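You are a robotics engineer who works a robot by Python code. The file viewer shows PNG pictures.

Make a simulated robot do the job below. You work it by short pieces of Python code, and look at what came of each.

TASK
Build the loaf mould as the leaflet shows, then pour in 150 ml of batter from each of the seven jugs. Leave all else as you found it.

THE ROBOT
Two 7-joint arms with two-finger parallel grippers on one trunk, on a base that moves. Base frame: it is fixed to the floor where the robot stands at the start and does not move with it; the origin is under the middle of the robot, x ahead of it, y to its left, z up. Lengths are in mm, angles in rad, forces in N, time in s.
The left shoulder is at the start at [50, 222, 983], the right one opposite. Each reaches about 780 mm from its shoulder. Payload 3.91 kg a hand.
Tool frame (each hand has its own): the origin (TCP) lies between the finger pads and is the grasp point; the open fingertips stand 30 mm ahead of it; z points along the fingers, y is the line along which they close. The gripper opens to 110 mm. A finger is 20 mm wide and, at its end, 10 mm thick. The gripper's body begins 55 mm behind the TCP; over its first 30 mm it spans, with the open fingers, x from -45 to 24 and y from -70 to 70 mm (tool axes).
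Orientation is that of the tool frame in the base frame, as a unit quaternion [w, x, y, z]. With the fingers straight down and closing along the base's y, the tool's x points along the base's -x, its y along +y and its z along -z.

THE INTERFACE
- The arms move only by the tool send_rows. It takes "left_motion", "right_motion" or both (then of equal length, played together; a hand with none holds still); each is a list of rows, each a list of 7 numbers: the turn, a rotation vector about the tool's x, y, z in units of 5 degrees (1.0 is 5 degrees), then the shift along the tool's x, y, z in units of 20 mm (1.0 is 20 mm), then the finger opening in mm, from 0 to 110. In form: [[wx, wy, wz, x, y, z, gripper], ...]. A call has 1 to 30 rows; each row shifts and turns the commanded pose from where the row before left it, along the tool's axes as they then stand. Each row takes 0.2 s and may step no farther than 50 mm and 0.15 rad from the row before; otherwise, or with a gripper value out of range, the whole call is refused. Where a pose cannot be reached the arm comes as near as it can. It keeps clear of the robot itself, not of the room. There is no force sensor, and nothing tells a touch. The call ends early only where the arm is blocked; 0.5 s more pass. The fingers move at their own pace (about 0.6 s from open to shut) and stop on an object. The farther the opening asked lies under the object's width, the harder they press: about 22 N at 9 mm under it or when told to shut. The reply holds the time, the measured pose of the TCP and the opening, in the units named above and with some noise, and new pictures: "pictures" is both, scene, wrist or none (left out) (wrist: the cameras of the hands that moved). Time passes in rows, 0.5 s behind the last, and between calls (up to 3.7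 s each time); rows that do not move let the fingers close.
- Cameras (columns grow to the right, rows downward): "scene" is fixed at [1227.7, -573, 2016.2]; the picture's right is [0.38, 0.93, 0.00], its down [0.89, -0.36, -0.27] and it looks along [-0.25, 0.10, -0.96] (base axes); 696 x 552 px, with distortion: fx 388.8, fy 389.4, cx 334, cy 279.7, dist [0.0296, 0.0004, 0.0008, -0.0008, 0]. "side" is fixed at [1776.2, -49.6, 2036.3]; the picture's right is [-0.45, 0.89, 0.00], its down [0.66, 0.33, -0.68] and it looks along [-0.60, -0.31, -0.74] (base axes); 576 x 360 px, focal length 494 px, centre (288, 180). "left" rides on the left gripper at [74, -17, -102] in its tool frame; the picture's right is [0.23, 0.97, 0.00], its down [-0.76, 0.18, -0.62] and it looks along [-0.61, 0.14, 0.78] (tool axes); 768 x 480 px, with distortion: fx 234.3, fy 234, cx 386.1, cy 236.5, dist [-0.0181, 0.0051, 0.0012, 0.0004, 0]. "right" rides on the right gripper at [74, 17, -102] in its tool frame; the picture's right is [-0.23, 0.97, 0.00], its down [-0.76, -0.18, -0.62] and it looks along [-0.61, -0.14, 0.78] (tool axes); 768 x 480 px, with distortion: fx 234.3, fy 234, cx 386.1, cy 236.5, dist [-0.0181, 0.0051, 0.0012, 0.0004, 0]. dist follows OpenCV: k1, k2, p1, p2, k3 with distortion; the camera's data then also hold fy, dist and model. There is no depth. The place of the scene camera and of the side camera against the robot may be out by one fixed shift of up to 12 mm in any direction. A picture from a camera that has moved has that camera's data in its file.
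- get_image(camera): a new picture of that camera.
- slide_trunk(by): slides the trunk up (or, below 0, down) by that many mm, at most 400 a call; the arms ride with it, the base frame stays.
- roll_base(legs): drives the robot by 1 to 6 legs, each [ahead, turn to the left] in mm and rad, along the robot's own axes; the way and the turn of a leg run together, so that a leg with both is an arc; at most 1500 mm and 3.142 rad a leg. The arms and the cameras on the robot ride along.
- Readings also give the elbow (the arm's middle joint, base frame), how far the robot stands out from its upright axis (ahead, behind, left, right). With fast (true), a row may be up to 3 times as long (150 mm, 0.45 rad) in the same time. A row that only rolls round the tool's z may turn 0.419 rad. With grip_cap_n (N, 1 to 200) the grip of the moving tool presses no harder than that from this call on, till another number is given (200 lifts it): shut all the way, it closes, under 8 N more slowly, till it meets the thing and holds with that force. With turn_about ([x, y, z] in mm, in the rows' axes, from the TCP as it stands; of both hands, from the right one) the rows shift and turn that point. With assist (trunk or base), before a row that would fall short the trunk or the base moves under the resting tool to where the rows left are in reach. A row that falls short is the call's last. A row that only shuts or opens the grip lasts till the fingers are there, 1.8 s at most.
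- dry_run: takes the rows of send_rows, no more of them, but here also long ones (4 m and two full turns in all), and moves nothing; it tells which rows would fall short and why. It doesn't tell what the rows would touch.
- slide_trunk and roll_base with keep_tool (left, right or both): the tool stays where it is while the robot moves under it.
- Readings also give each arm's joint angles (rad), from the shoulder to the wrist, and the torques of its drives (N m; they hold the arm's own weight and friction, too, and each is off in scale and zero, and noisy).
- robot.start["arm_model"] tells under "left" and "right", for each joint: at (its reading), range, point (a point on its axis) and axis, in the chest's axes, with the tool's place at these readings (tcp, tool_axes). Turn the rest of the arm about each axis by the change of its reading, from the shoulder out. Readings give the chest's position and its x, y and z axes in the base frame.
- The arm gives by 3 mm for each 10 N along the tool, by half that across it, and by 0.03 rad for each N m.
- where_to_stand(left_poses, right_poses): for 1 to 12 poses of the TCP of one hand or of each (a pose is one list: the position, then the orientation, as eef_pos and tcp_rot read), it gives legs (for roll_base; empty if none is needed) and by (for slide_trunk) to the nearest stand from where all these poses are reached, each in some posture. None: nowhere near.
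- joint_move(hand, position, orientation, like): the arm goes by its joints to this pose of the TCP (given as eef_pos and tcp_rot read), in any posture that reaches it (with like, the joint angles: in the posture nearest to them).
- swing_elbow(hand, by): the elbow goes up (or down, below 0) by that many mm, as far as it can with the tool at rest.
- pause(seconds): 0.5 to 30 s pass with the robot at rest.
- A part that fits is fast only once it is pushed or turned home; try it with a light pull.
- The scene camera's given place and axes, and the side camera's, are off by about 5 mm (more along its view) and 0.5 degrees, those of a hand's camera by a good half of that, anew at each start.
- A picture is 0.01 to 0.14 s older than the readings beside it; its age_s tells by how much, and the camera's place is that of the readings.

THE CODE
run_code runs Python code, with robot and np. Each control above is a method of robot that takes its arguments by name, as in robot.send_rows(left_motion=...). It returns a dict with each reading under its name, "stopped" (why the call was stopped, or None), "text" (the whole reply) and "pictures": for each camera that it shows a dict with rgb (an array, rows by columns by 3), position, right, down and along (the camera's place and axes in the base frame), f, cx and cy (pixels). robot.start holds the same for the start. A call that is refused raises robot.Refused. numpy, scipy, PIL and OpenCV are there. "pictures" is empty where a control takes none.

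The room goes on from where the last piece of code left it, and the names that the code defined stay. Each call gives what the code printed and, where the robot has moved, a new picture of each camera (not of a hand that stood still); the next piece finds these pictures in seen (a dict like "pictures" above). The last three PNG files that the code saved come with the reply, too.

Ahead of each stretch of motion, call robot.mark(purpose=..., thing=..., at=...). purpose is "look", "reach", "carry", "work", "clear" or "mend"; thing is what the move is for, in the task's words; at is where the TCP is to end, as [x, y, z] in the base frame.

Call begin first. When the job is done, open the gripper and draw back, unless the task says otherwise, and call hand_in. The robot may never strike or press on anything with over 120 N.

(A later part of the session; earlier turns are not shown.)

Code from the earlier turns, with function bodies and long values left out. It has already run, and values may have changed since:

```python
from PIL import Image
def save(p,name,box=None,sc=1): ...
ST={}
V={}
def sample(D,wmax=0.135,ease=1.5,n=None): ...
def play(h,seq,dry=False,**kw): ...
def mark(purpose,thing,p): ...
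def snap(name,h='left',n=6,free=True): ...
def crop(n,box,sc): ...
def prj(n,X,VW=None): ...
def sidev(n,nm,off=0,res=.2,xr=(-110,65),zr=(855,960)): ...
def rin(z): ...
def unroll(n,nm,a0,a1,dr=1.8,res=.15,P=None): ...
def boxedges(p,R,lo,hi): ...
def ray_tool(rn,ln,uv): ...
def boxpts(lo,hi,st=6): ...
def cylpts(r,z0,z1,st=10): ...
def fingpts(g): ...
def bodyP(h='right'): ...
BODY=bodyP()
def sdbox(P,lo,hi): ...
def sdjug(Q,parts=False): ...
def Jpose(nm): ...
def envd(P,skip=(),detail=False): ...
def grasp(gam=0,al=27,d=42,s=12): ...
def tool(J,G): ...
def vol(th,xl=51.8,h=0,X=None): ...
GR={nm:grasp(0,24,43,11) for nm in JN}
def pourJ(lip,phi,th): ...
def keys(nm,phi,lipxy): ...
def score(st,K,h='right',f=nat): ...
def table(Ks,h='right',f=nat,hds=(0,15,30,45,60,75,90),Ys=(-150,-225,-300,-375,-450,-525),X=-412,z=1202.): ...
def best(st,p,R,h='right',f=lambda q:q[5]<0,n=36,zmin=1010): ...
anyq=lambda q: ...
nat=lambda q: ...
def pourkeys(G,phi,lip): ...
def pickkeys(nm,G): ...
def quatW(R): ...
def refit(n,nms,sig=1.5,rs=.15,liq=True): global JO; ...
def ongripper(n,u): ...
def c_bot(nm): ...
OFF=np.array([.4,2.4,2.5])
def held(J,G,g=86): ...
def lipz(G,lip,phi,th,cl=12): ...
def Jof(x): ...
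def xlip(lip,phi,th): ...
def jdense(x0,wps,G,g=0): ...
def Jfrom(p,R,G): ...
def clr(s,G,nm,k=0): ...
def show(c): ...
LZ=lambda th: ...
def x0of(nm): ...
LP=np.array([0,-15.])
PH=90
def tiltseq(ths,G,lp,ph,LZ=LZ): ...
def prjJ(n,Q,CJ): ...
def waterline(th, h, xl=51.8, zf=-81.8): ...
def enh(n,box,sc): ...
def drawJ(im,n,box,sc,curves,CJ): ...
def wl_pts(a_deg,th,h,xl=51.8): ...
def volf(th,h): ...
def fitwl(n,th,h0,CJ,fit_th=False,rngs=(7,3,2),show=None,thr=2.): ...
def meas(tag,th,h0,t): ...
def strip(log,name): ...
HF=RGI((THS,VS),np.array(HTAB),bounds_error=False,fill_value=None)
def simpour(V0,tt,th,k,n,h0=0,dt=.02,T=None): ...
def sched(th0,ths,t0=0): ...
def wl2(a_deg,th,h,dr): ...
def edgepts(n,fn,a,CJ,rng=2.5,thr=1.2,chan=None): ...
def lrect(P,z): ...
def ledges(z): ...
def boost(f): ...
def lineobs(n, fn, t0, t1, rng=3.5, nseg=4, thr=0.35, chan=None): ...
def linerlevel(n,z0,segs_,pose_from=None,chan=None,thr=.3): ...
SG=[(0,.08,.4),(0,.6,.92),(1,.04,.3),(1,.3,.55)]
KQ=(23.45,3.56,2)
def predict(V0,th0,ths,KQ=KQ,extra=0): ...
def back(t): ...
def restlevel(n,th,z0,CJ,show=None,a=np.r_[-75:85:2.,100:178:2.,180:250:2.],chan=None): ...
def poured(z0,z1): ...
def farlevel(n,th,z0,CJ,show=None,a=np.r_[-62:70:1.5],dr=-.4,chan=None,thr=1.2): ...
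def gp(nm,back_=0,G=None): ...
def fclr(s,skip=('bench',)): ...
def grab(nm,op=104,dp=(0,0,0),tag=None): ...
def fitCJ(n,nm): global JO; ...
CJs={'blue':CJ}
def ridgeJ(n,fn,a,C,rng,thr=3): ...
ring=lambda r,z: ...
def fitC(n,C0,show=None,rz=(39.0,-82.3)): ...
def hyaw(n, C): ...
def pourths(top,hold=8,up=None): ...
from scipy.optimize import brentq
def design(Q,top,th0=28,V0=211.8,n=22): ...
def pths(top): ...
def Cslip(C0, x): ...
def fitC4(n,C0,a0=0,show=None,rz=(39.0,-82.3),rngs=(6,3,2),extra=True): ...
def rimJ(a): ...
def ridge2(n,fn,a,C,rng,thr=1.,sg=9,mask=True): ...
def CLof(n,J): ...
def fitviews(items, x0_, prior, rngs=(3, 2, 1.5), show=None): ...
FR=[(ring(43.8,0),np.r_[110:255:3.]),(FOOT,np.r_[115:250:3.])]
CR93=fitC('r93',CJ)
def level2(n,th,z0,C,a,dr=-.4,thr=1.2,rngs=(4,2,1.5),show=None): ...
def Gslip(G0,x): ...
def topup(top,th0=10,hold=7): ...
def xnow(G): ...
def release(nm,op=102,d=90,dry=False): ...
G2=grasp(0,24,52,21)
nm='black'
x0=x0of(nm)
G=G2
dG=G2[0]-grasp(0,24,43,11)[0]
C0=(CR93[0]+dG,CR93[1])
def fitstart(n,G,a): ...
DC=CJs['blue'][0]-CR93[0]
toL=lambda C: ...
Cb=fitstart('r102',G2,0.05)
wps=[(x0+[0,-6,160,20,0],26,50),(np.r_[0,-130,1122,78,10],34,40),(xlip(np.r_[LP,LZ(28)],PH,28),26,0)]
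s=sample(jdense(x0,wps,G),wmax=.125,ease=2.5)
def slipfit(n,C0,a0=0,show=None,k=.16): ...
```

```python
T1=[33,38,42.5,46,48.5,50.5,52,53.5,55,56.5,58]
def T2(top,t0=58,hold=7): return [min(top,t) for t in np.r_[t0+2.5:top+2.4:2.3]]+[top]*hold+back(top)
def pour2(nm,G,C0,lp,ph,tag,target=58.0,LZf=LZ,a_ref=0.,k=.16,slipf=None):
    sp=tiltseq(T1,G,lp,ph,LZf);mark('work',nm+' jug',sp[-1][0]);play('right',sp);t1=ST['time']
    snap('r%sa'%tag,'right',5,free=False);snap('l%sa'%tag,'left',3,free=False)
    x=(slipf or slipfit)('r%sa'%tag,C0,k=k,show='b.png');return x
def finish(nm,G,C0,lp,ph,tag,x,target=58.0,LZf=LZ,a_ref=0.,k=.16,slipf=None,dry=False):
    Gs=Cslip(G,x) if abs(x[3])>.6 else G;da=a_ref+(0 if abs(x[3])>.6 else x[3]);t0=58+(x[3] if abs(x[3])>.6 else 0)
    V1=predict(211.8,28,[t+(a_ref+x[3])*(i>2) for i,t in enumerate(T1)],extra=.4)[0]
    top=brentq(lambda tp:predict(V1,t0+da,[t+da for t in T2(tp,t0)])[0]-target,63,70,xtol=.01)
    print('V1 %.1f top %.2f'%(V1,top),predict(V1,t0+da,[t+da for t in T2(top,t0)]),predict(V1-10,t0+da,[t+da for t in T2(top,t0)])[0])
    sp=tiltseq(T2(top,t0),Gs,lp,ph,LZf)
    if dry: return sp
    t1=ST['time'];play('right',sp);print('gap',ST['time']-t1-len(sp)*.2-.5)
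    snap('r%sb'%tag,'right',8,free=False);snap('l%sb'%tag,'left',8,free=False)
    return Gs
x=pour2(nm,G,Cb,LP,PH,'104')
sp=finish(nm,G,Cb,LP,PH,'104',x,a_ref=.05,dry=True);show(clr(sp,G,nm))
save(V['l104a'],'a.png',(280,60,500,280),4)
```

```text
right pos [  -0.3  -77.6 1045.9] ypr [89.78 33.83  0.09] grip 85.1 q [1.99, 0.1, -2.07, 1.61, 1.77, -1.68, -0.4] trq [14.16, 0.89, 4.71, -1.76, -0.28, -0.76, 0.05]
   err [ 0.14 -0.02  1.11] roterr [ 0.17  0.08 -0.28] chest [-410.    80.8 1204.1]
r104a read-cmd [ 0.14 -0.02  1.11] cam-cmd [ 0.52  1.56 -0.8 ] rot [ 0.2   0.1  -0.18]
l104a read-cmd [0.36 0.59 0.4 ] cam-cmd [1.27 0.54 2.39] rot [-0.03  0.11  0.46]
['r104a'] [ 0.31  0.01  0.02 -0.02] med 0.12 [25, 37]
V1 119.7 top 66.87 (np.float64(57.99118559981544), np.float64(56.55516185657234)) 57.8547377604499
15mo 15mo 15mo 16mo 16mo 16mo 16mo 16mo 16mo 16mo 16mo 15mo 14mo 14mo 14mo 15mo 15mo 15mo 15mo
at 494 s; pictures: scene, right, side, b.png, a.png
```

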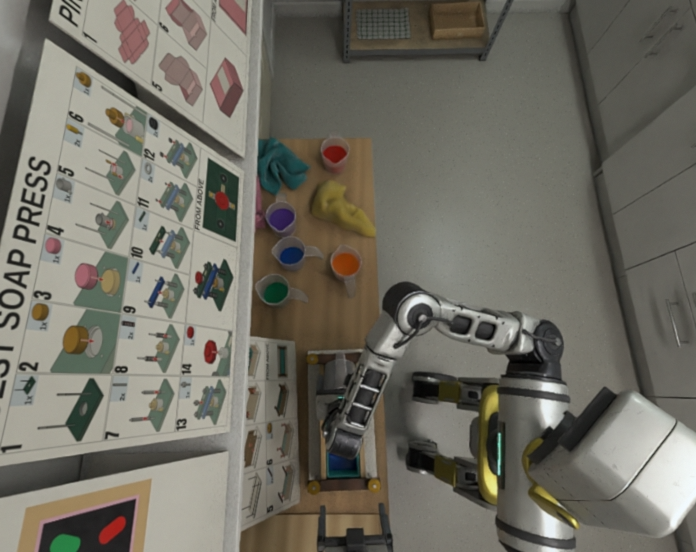

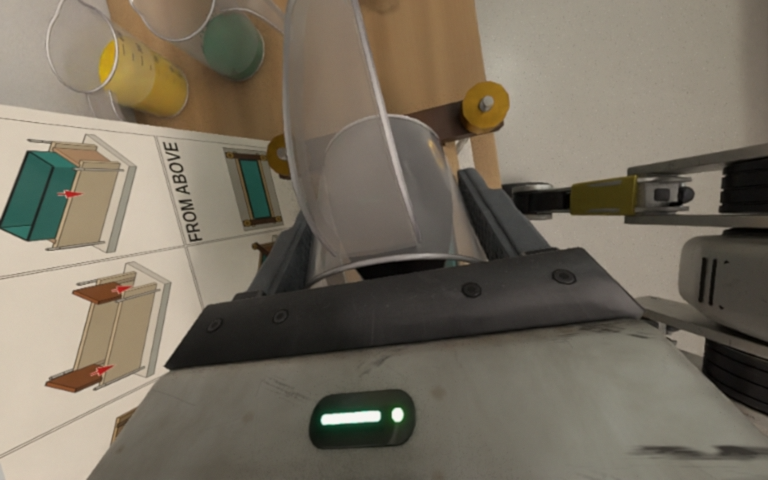

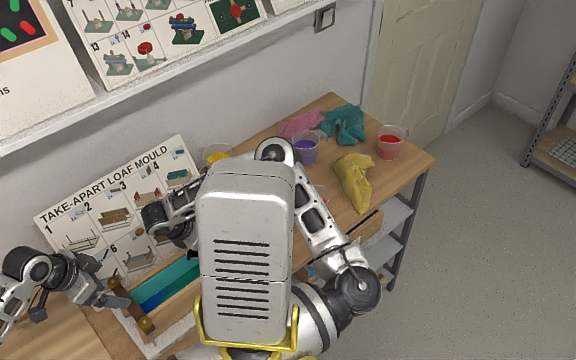

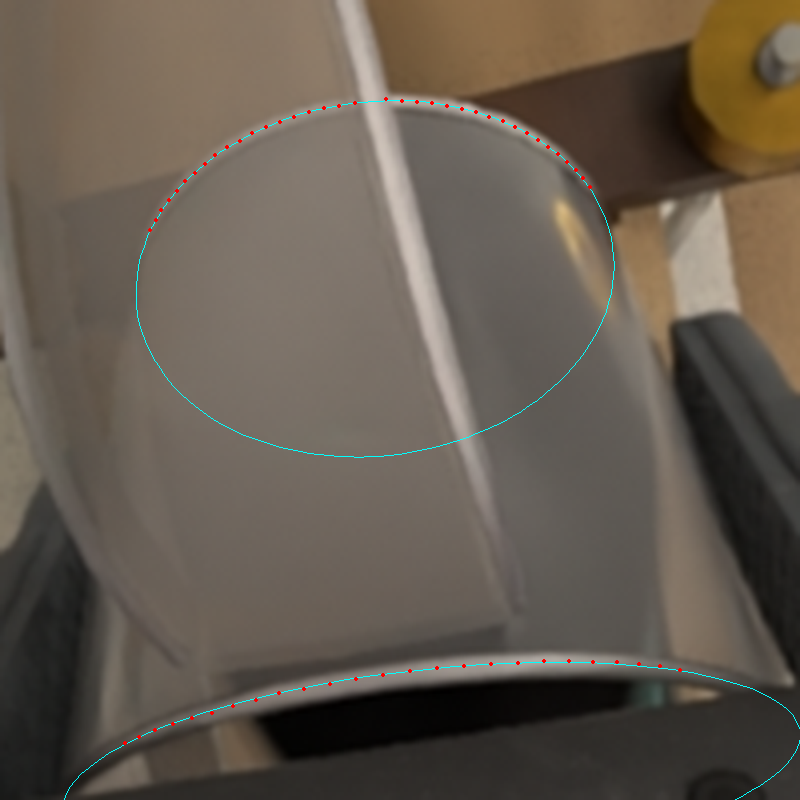

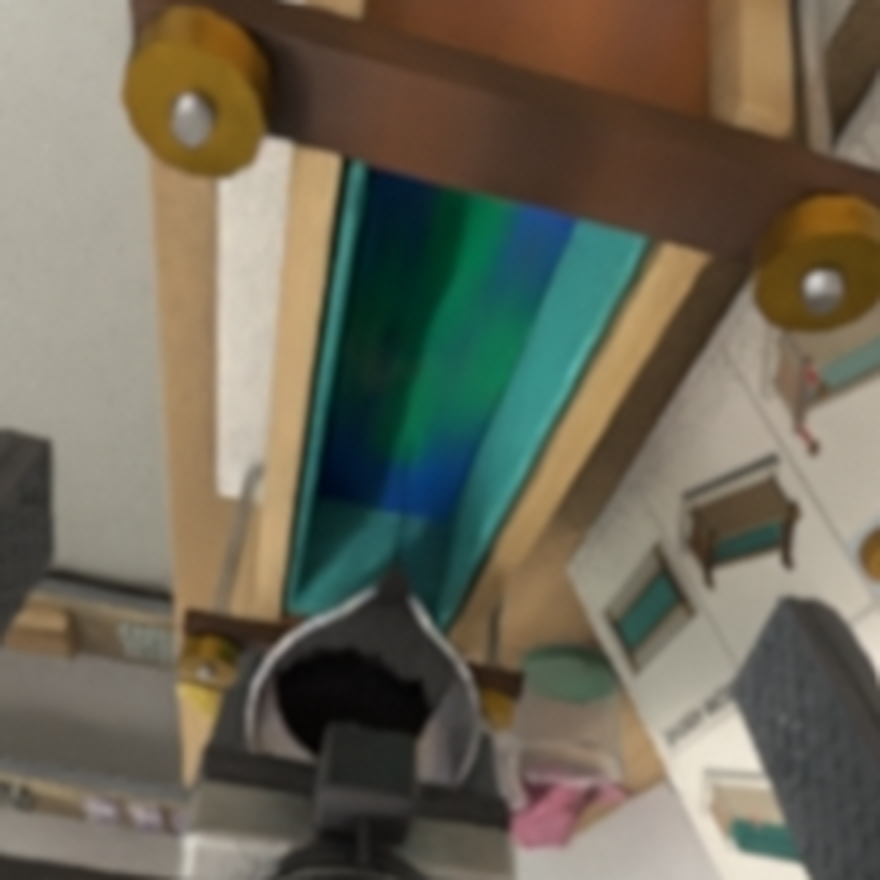

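```python
print(ST['time'])
snap('r104c','right',8,free=False);snap('l104c','left',8,free=False);print(ST['time'])
print('liner',[linerlevel(n,z0,SG,'l84') for n,z0 in(('l103',903),('l104a',905),('l104c',906))])
M=Image.new('RGB',(1800,1200))
for i,n in enumerate(('l103','l104a','l104c')):
    a=np.array(crop(n,(335,90,435,290),6)).astype(float);M.paste(Image.fromarray((255*(a/255)**.6).astype('u1')),(600*i,0))
M.save('a.png')
Cq=toL(Cslip(Cb,x))
for n in('r104a','r104c'):
    for h0 in (5,9): fitwl(n,58,h0,Cq,rngs=(5,3,2),show='b.png',thr=1.)
print([(v,float(HF((58,v)))) for v in(90,100,110,120,140,160)])
```

```text
488.9
r104c read-cmd [ 0.14 -0.02  1.11] cam-cmd [ 0.52  1.56 -0.8 ] rot [ 0.2   0.1  -0.18]
l104c read-cmd [0.36 0.59 0.4 ] cam-cmd [1.27 0.54 2.39] rot [-0.03  0.11  0.46]
488.9
liner [[903.05, 901.96, 905.58, 905.11], [902.69, 901.7, 907.27, 905.7], [902.77, 901.35, 908.14, 904.6]]
r104a h 7.77 th 58.00 V 110.2 n 33 rms 0.59
r104a h 7.84 th 58.00 V 110.7 n 34 rms 0.87
r104c h 4.97 th 58.00 V 92.8 n 41 rms 0.52
r104c h 5.02 th 58.00 V 93.1 n 38 rms 0.79
[(90, 4.504983438099241), (100, 6.152361522150664), (110, 7.738766580146804), (120, 9.275391372870507), (140, 12.23573904043277), (160, 15.085614208347385)]
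at 508 s; pictures: a.png, b.png
```

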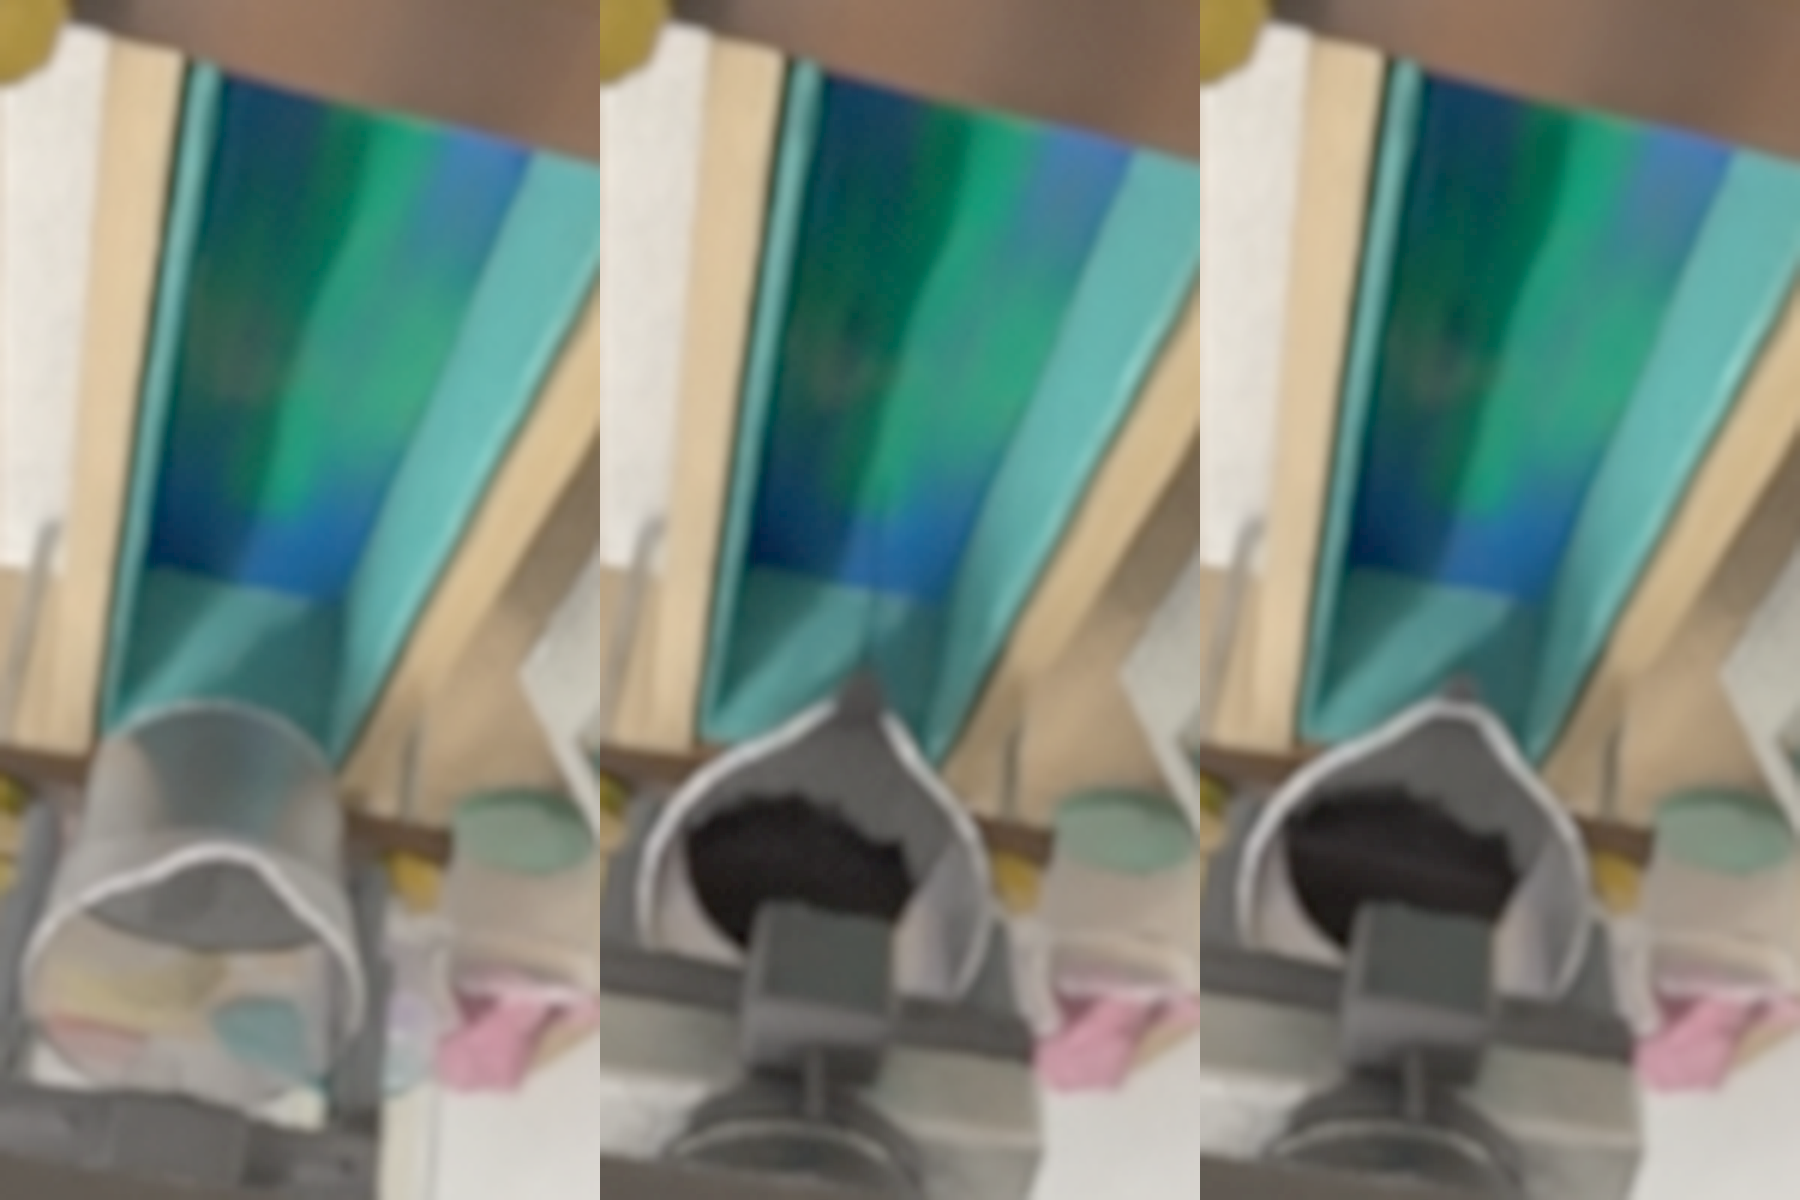

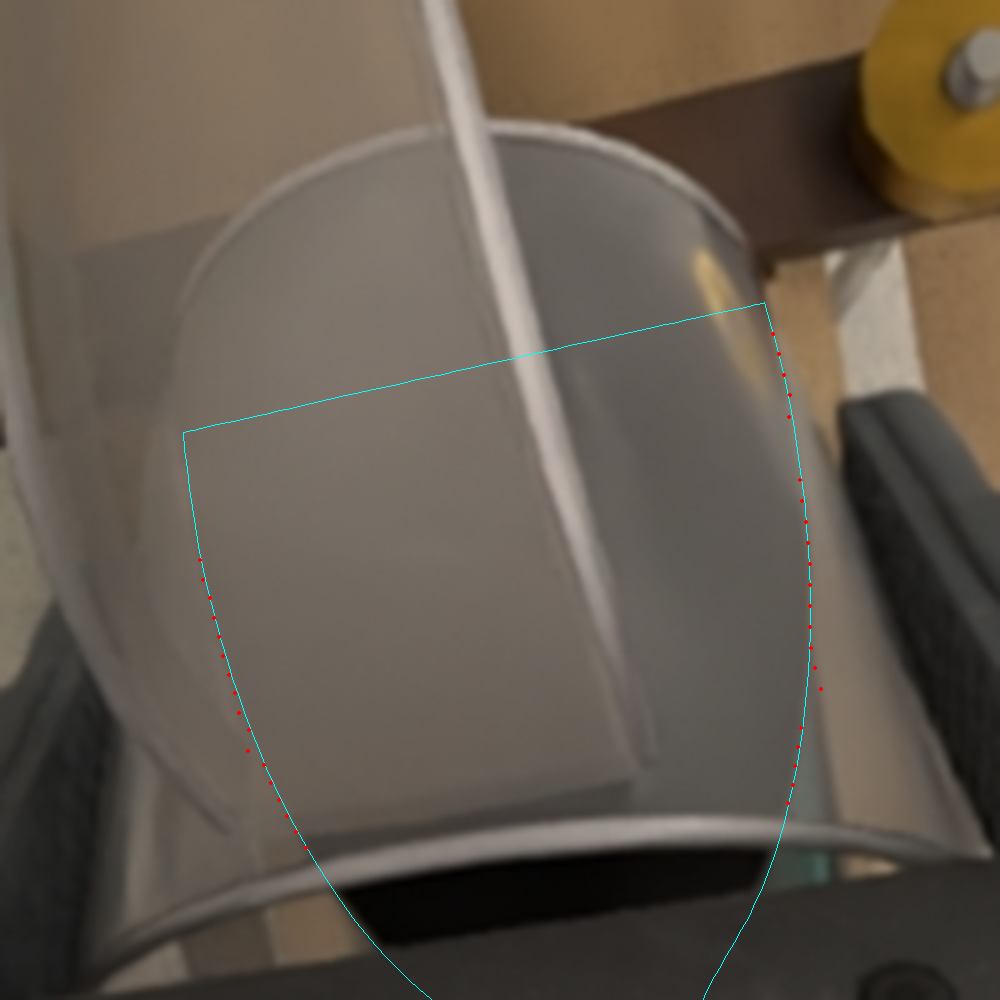

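```python
L_=['l88','l89','l90_0','l90_1','l91','l92']
M=Image.new('RGB',(300*6,600))
for i,n in enumerate(L_):
    a=np.array(crop(n,(335,90,435,290),3)).astype(float);M.paste(Image.fromarray((255*(a/255)**.6).astype('u1')),(300*i,0))
M.save('a.png')
p=robot.get_image(camera='scene')['pictures']['scene'];save(p,'b.png',(260,300,420,520),6)
p=robot.get_image(camera='left')['pictures']['left'];save(p,'c.png',(280,0,540,300),4)
print('liner',[(n,linerlevel(n,z0,SG,'l84')) for n,z0 in(('l89',890),('l90_1',891),('l91',893),('l92',894),('l98',901),('l99',902))])
```

```text
liner [('l89', [891.27, 890.38, 893.43, 893.27]), ('l90_1', [891.51, 890.96, 893.6, 893.3]), ('l91', [893.76, 893.72, 898.82, 897.66]), ('l92', [894.2, 894.22, 897.59, 897.92]), ('l98', [902.87, 902.02, 906.34, 905.97]), ('l99', [902.43, 902.13, 905.88, 905.25])]
at 514 s; pictures: a.png, b.png, c.png
```

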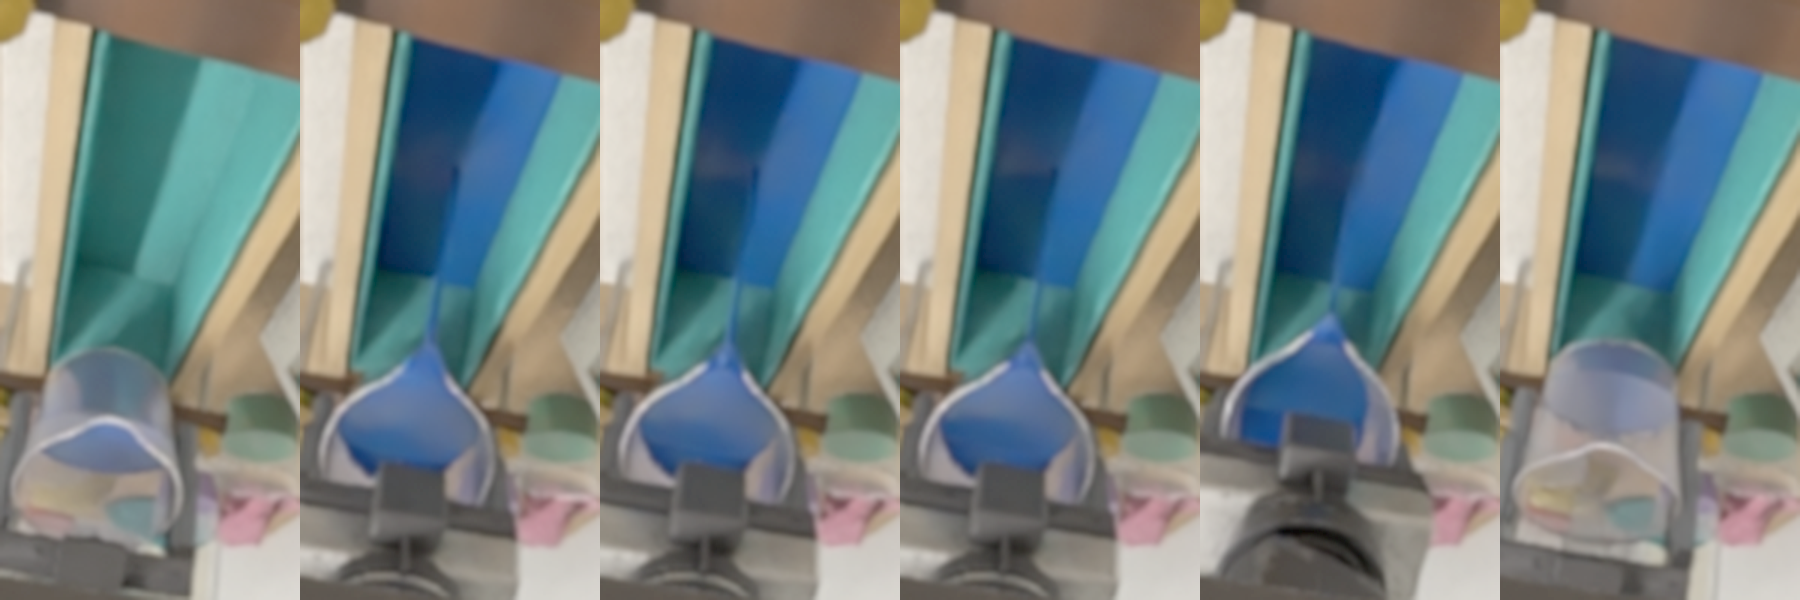

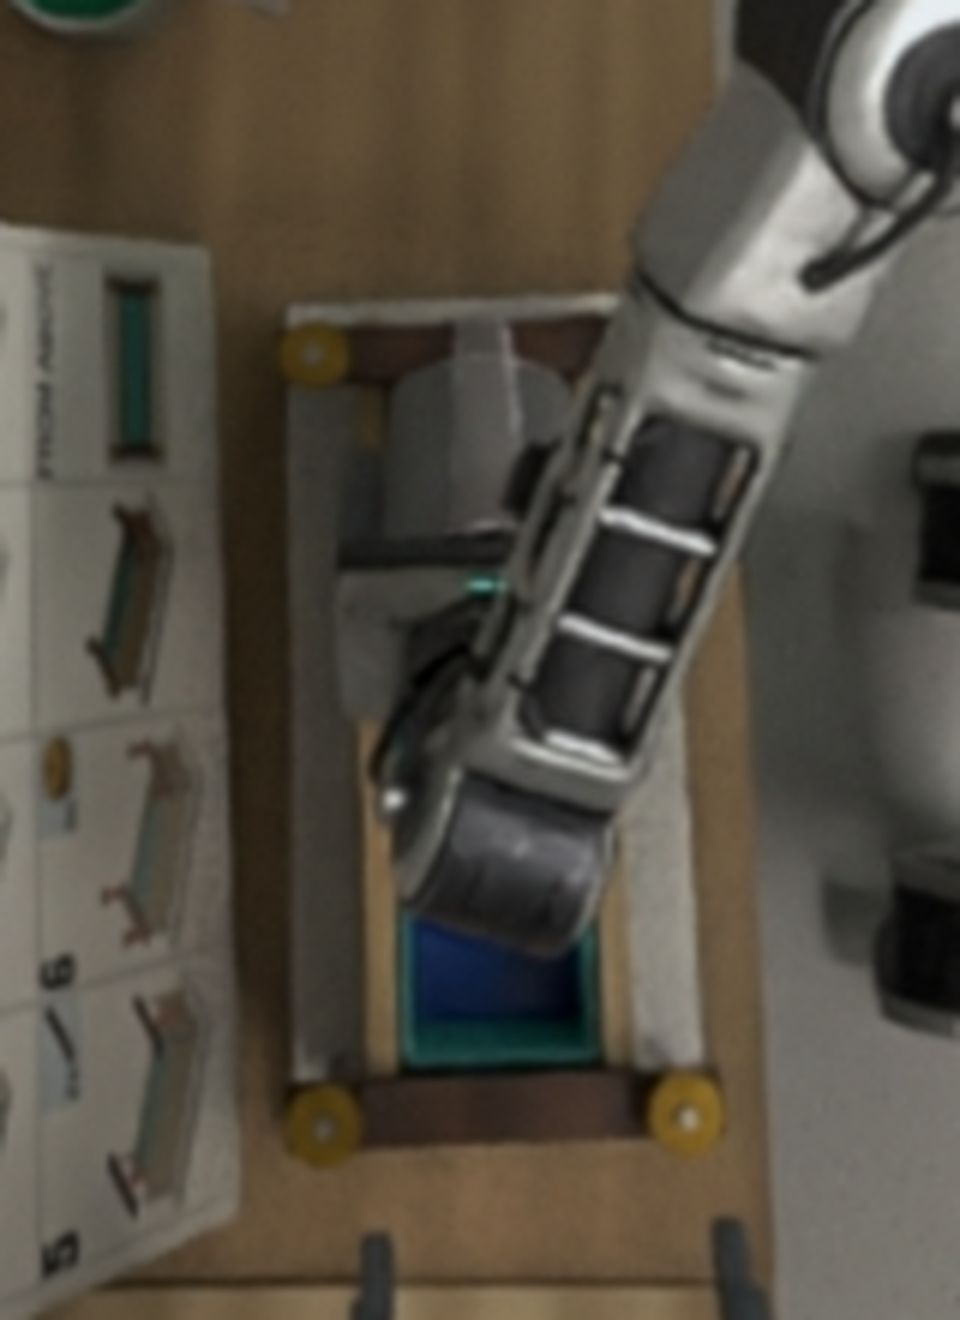

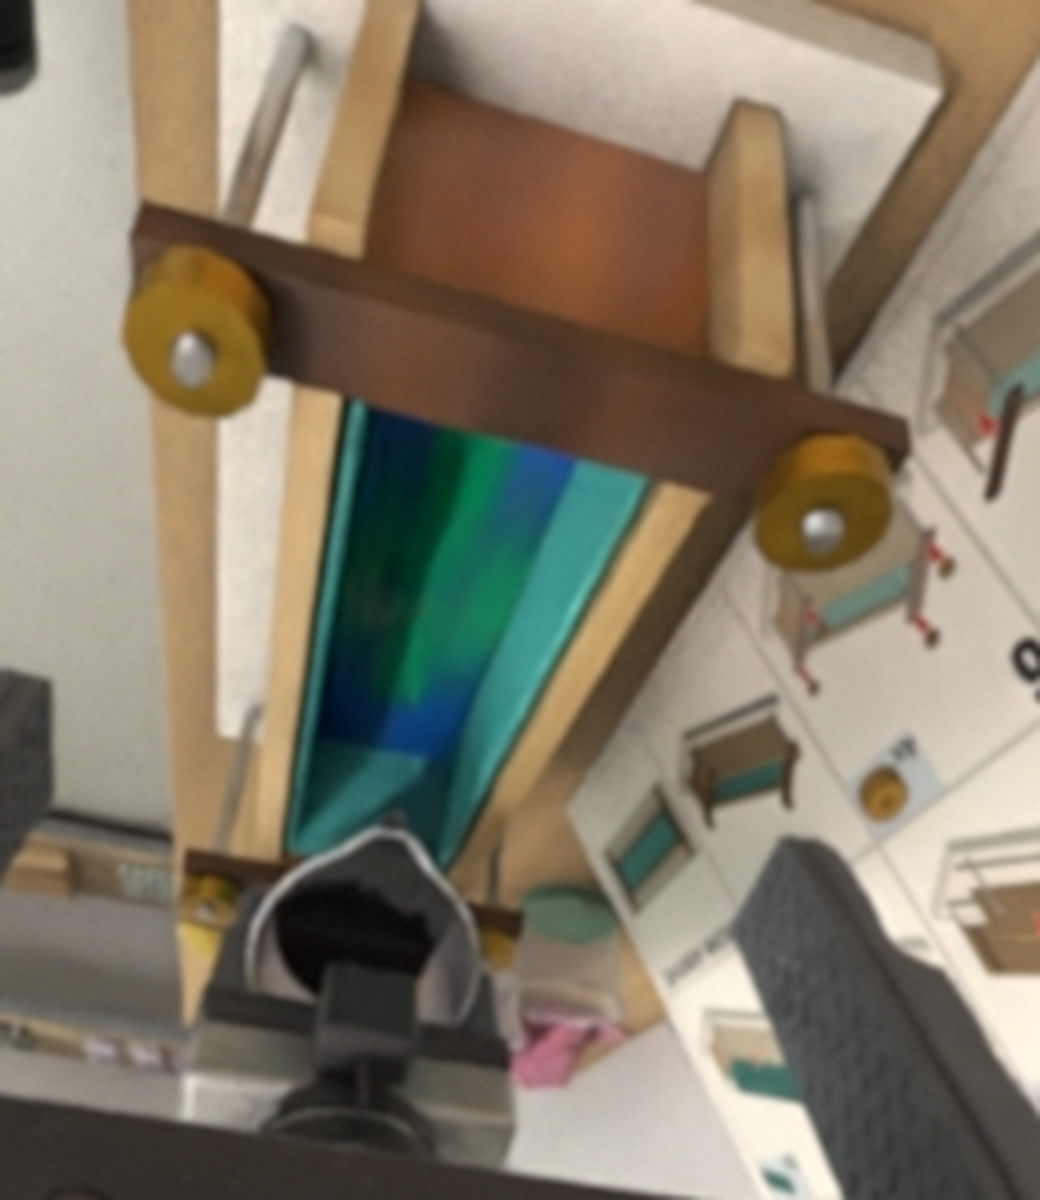

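```python
L_=['l94','l98','l99','l100','l103','l104c']
M=Image.new('RGB',(600*3,700*2))
for i,n in enumerate(L_):
    a=np.array(crop(n,(350,95,450,211),6)).astype(float);M.paste(Image.fromarray((255*(a/255)**.6).astype('u1')),(600*(i%3),700*(i//3)))
M.save('a.png')
M=Image.new('RGB',(1600,500))
for i,n in enumerate(('r98','r99')):
    a=np.array(crop(n,(350,220,470,295),800/120)).astype(float);M.paste(Image.fromarray((255*(a/255)**.6).astype('u1')),(800*i,0))
M.save('b.png')
p=robot.get_image(camera='side')['pictures']['side'];save(p,'c.png',(90,220,250,360),7)
```

```text
at 518 s; pictures: a.png, b.png, c.png
```

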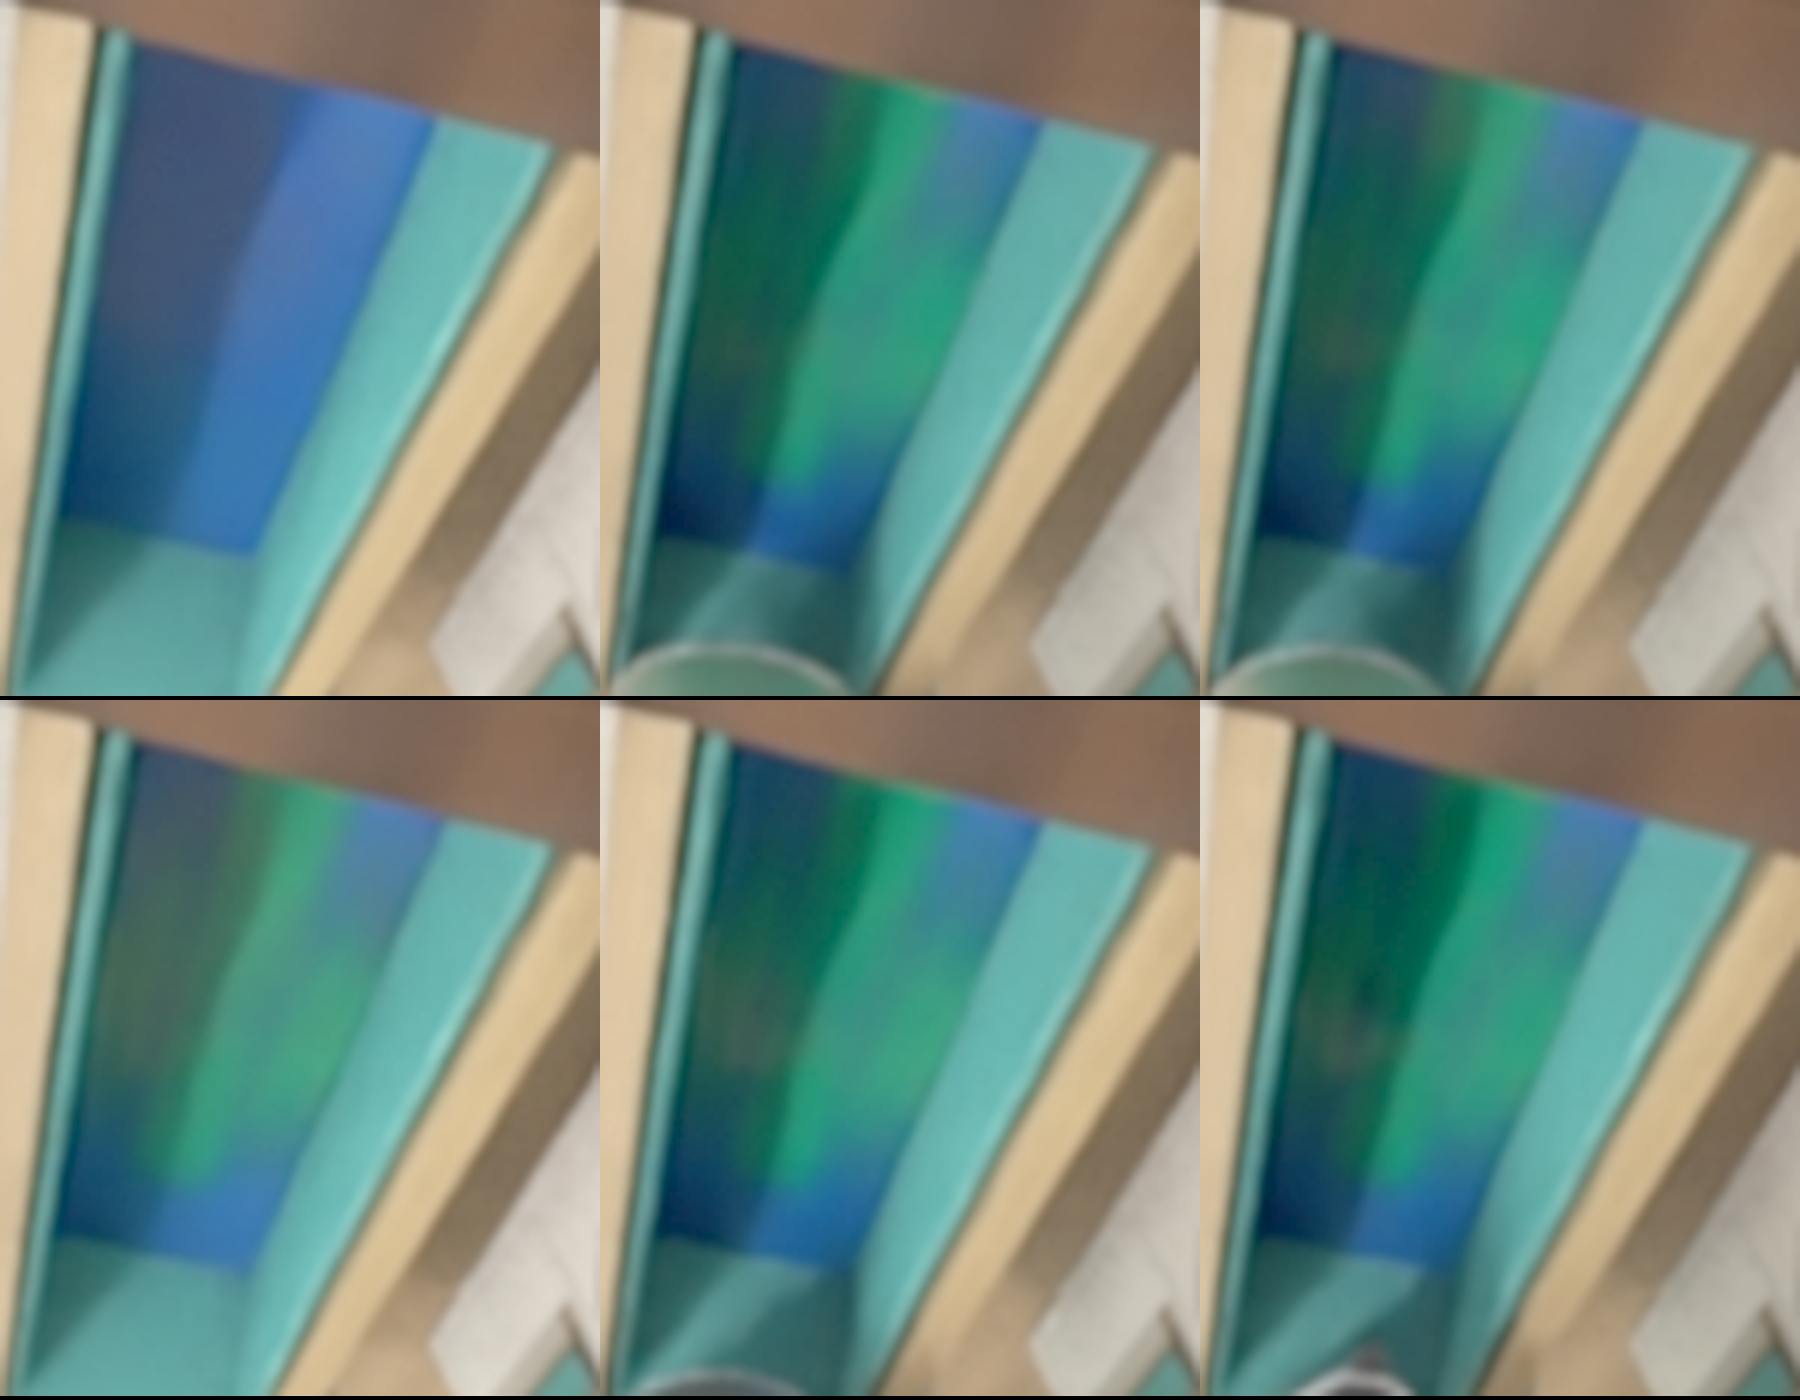

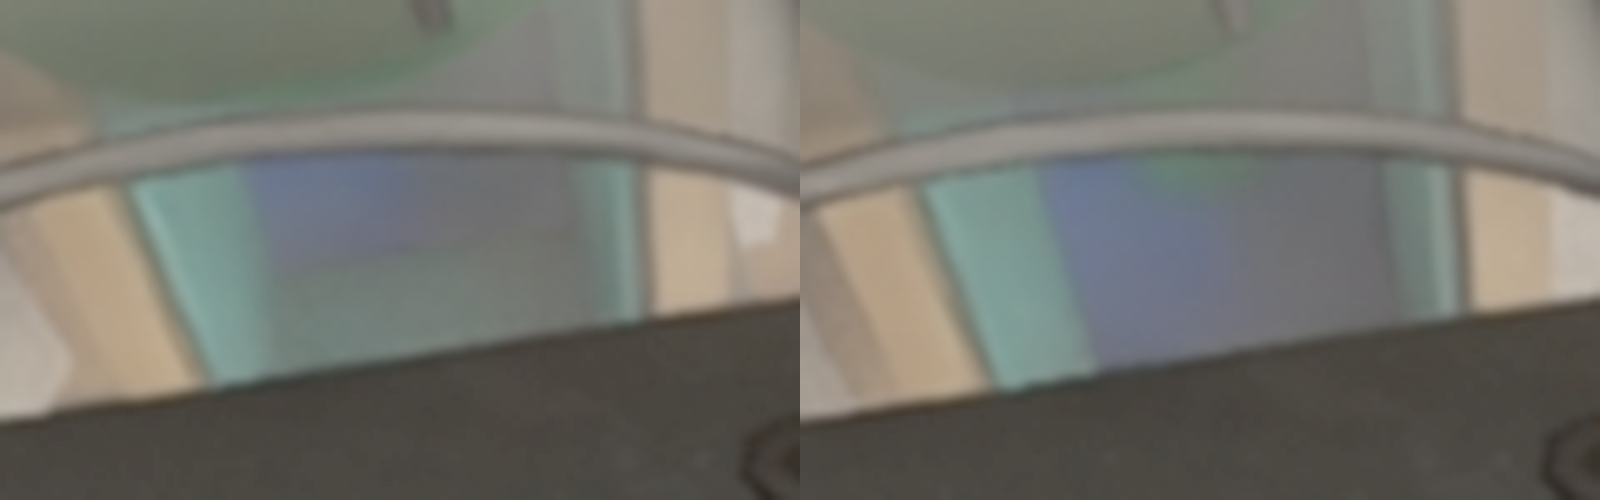

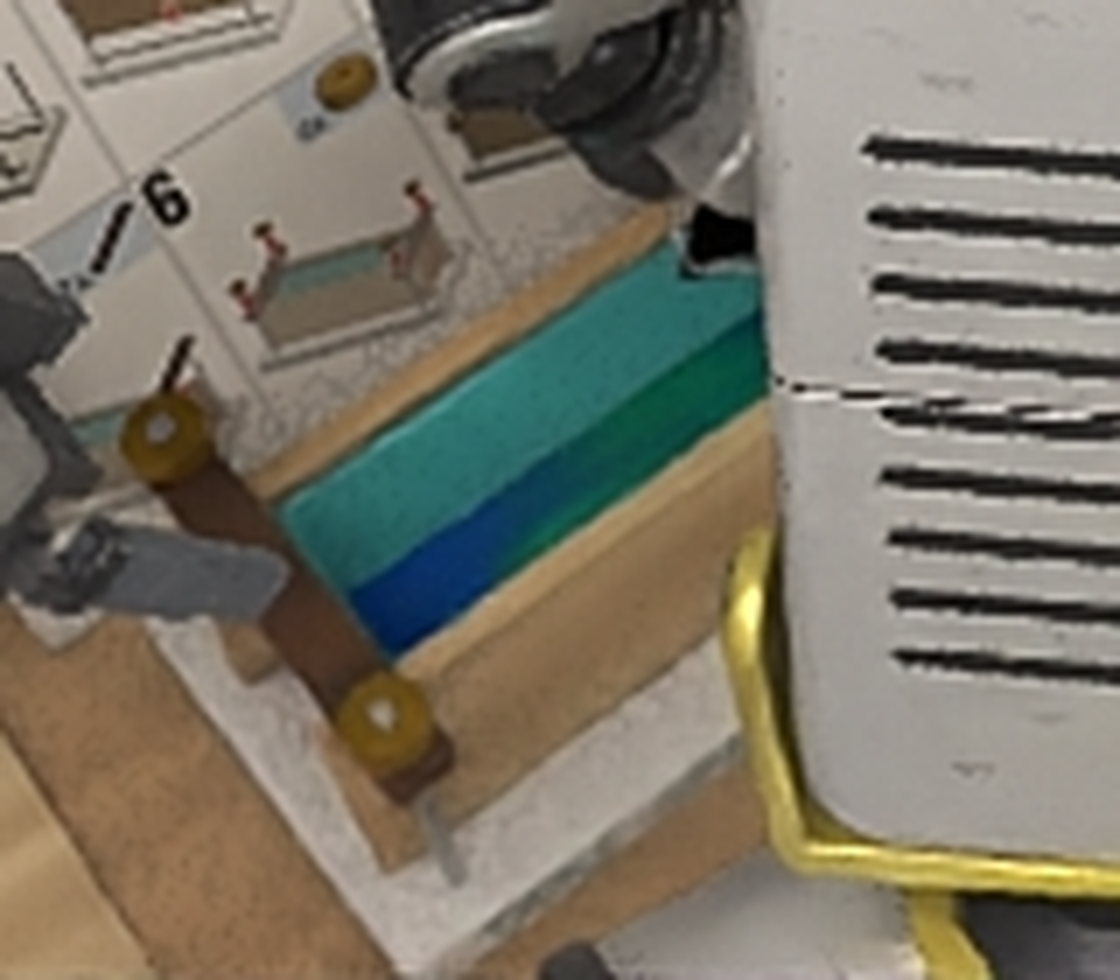

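```python
def dif(a,b,box=(335,90,435,230),g=8):
    A=V[a]['rgb'].astype(float);Bq=V[b]['rgb'].astype(float);x0_,y0_,x1_,y1_=box
    A=A[y0_:y1_,x0_:x1_];Bq=Bq[y0_:y1_,x0_:x1_];Bq=Bq*A.mean((0,1))/Bq.mean((0,1))
    return Image.fromarray(np.clip(128+g*(A-Bq),0,255).astype('u1')).resize(((x1_-x0_)*6,(y1_-y0_)*6),Image.BICUBIC)
M=Image.new('RGB',(1800,840))
for i,(a,b) in enumerate((('l104a','l104c'),('l104c','l103'),('l89','l90_1'))): M.paste(dif(a,b),(600*i,0))
M.save('a.png')
for z in(1010,980,950,920,908,902,891): print(z,(prj('l104a',np.array([[0,-13.,z]]))[0]-[335,90])*6)
```

```text
1010 [253.07 697.29]
980 [268.27 596.76]
950 [282.54 502.48]
920 [295.97 413.93]
908 [301.11 380.01]
902 [303.64 363.36]
891 [308.2  333.33]
at 518 s; pictures: a.png
```

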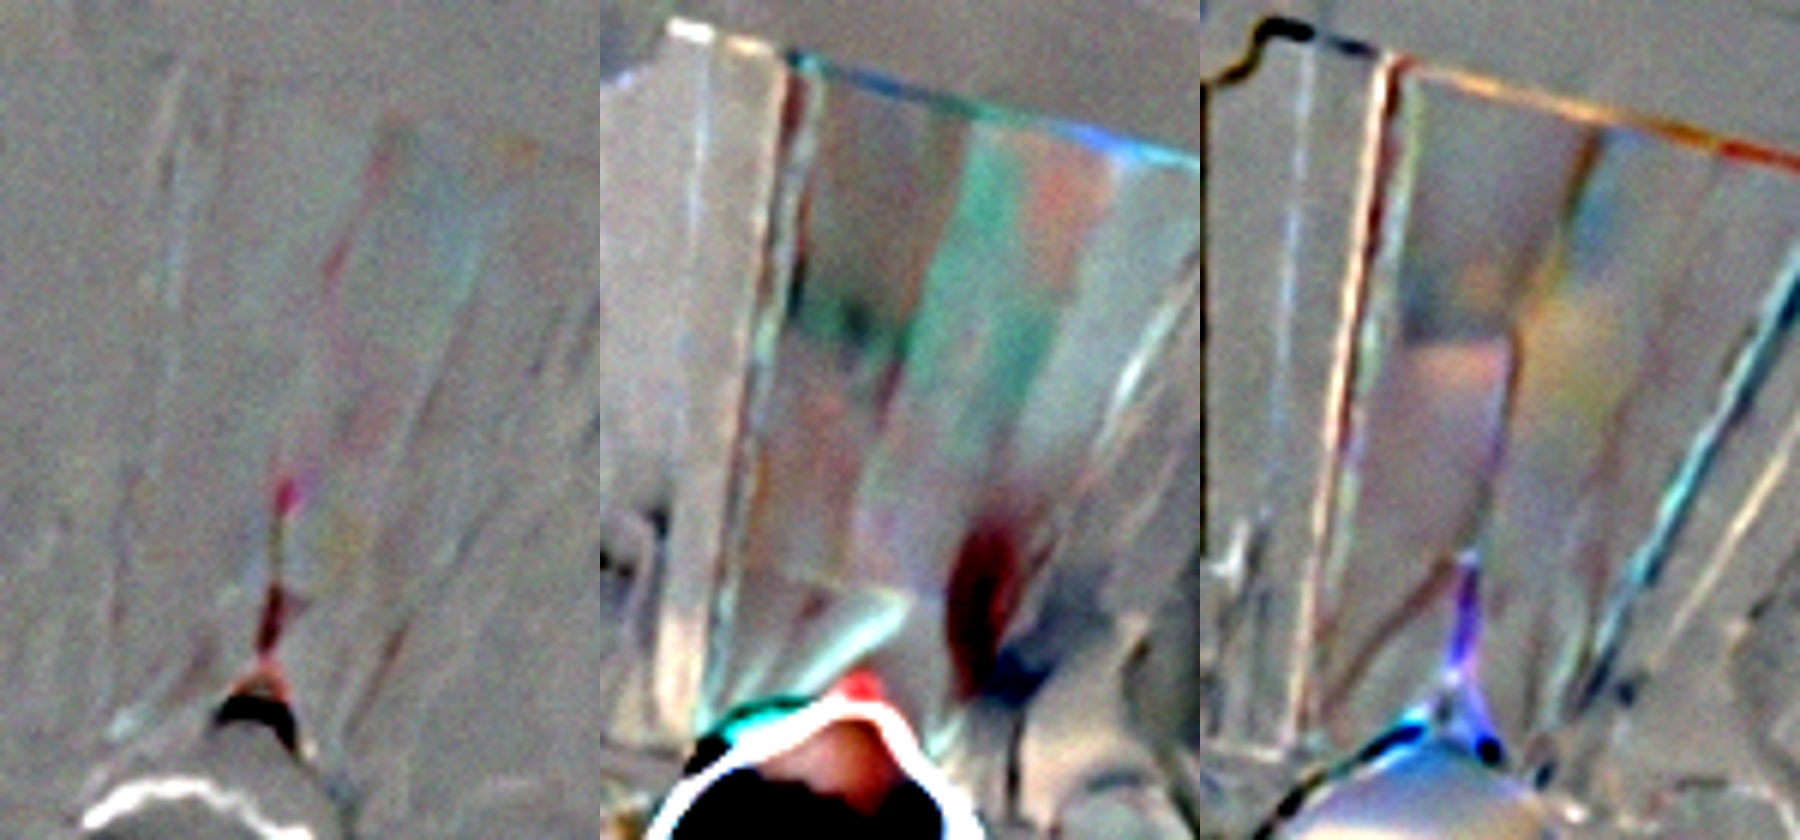

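```python
r=robot.get_image(camera='right');print(r.keys(),r['text'][:300])
snap('r104d','right',3,free=False);h_,V1=fitwl('r104d',58,4.5,Cq,rngs=(4,3,2),thr=1.)
tt,thh=sched(28,T1);ts,Vv,_=simpour(211.8,tt,thh,*KQ,T=40,dt=.025);print([(t,round(np.interp(t+2.7,ts,Vv),1)) for t in(0,1,2,3,5,8,15,32)])
for tp in(63,63.5,64): print(tp,[np.round(predict(88,58,[60.5,62.5,tp],extra=e)[0],1) for e in(0,.5,1,2,4,10,30)])
```

```text
dict_keys(['stopped', 'text', 'taken', 'pictures']) taken
r104d read-cmd [ 0.14 -0.02  1.11] cam-cmd [ 0.52  1.56 -0.8 ] rot [ 0.2   0.1  -0.18]
r104d h 4.45 th 58.00 V 89.7 n 40 rms 0.55
[(0, np.float64(129.2)), (1, np.float64(112.5)), (2, np.float64(106.0)), (3, np.float64(102.2)), (5, np.float64(97.7)), (8, np.float64(94.1)), (15, np.float64(90.1)), (32, np.float64(86.3))]
63 [np.float64(81.8), np.float64(78.1), np.float64(75.5), np.float64(72.1), np.float64(68.1), np.float64(63.1), np.float64(58.5)]
63.5 [np.float64(80.9), np.float64(76.6), np.float64(73.6), np.float64(69.9), np.float64(65.7), np.float64(60.6), np.float64(56.0)]
64 [np.float64(79.9), np.float64(74.9), np.float64(71.7), np.float64(67.6), np.float64(63.3), np.float64(58.1), np.float64(53.5)]
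at 524 s; pictures: none, as the robot has not moved
```

```python
TA=[60.5,62.5,63.7];da=.05
V1=predict(89.3,58,[t+da for t in TA],extra=1.0)[0]
top=brentq(lambda tp:predict(V1,63.7+da,[t+da for t in T2(tp,63.7,5)])[0]-58,64,70,xtol=.01);print(V1,top,[predict(v,63.7+da,[t+da for t in T2(top,63.7,5)])[0] for v in(66,78)])
spA=tiltseq(TA,G,LP,PH);spB=tiltseq(T2(top,63.7,5),G,LP,PH)
mark('work','black jug',spB[-1][0]);play('right',spA);t1=ST['time']
pl=robot.get_image(camera='left')['pictures']['left'];ps=robot.get_image(camera='side')['pictures']['side']
play('right',spB);print('gap',ST['time']-t1-len(spB)*.2-.5)
snap('r105','right',8,free=False);snap('l105','left',8,free=False)
x=slipfit('r105',Cb);z=farlevel('r105',15+x[3]+.05,-68.6,toL(Cslip(Cb,x)),'a.png');print(poured(-38.8,z))
M=Image.new('RGB',(1800,900))
a=np.array(Image.fromarray(pl['rgb']).crop((335,90,435,240)).resize((600,900),Image.LANCZOS)).astype(float);M.paste(Image.fromarray((255*(a/255)**.6).astype('u1')),(0,0))
a=np.array(crop('l105',(335,90,435,240),6)).astype(float);M.paste(Image.fromarray((255*(a/255)**.6).astype('u1')),(600,0))
M.paste(Image.fromarray(ps['rgb']).crop((150,240,210,330)).resize((600,900),Image.LANCZOS),(1200,0));M.save('b.png')
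```

```text
72.90592399906231 66.57801930812076 [np.float64(56.34160122166094), np.float64(58.8496947678812)]
right pos [   0.1  -73.8 1043.2] ypr [89.65 39.77 -0.3 ] grip 85.0 q [1.98, 0.02, -2.1, 1.57, 1.76, -1.74, -0.37] trq [14.25, 0.95, 4.35, -1.35, -0.33, -0.75, 0.08]
   err [0.51 0.14 0.36] roterr [-0.07 -0.23 -0.16] chest [-410.2   80.6 1204.1]
right pos [   0.   -84.4 1048.6] ypr [90.13 -9.   -0.14] grip 84.8 q [1.89, 0.59, -1.87, 1.77, 1.9, -1.28, -0.64] trq [13.47, -1.16, 6.51, -0.89, 0.18, -0.04, -0.01]
   err [0.41 0.58 1.97] roterr [ 0.   -0.13  0.11] chest [-410.2   81.9 1201.7]
gap 1.5
r105 read-cmd [0.41 0.58 1.97] cam-cmd [0.23 0.49 0.09] rot [-0.02 -0.08  0.11]
l105 read-cmd [0.25 0.33 0.6 ] cam-cmd [1.16 0.6  2.5 ] rot [0.03 0.1  0.41]
['r105'] [ 0.02  0.01  0.31 -0.01] med 0.11 [24, 39]
r105 level on axis -68.53 n 84 med 0.25
148.18970711880985
at 530 s; pictures: scene, right, side, a.png, b.png
```

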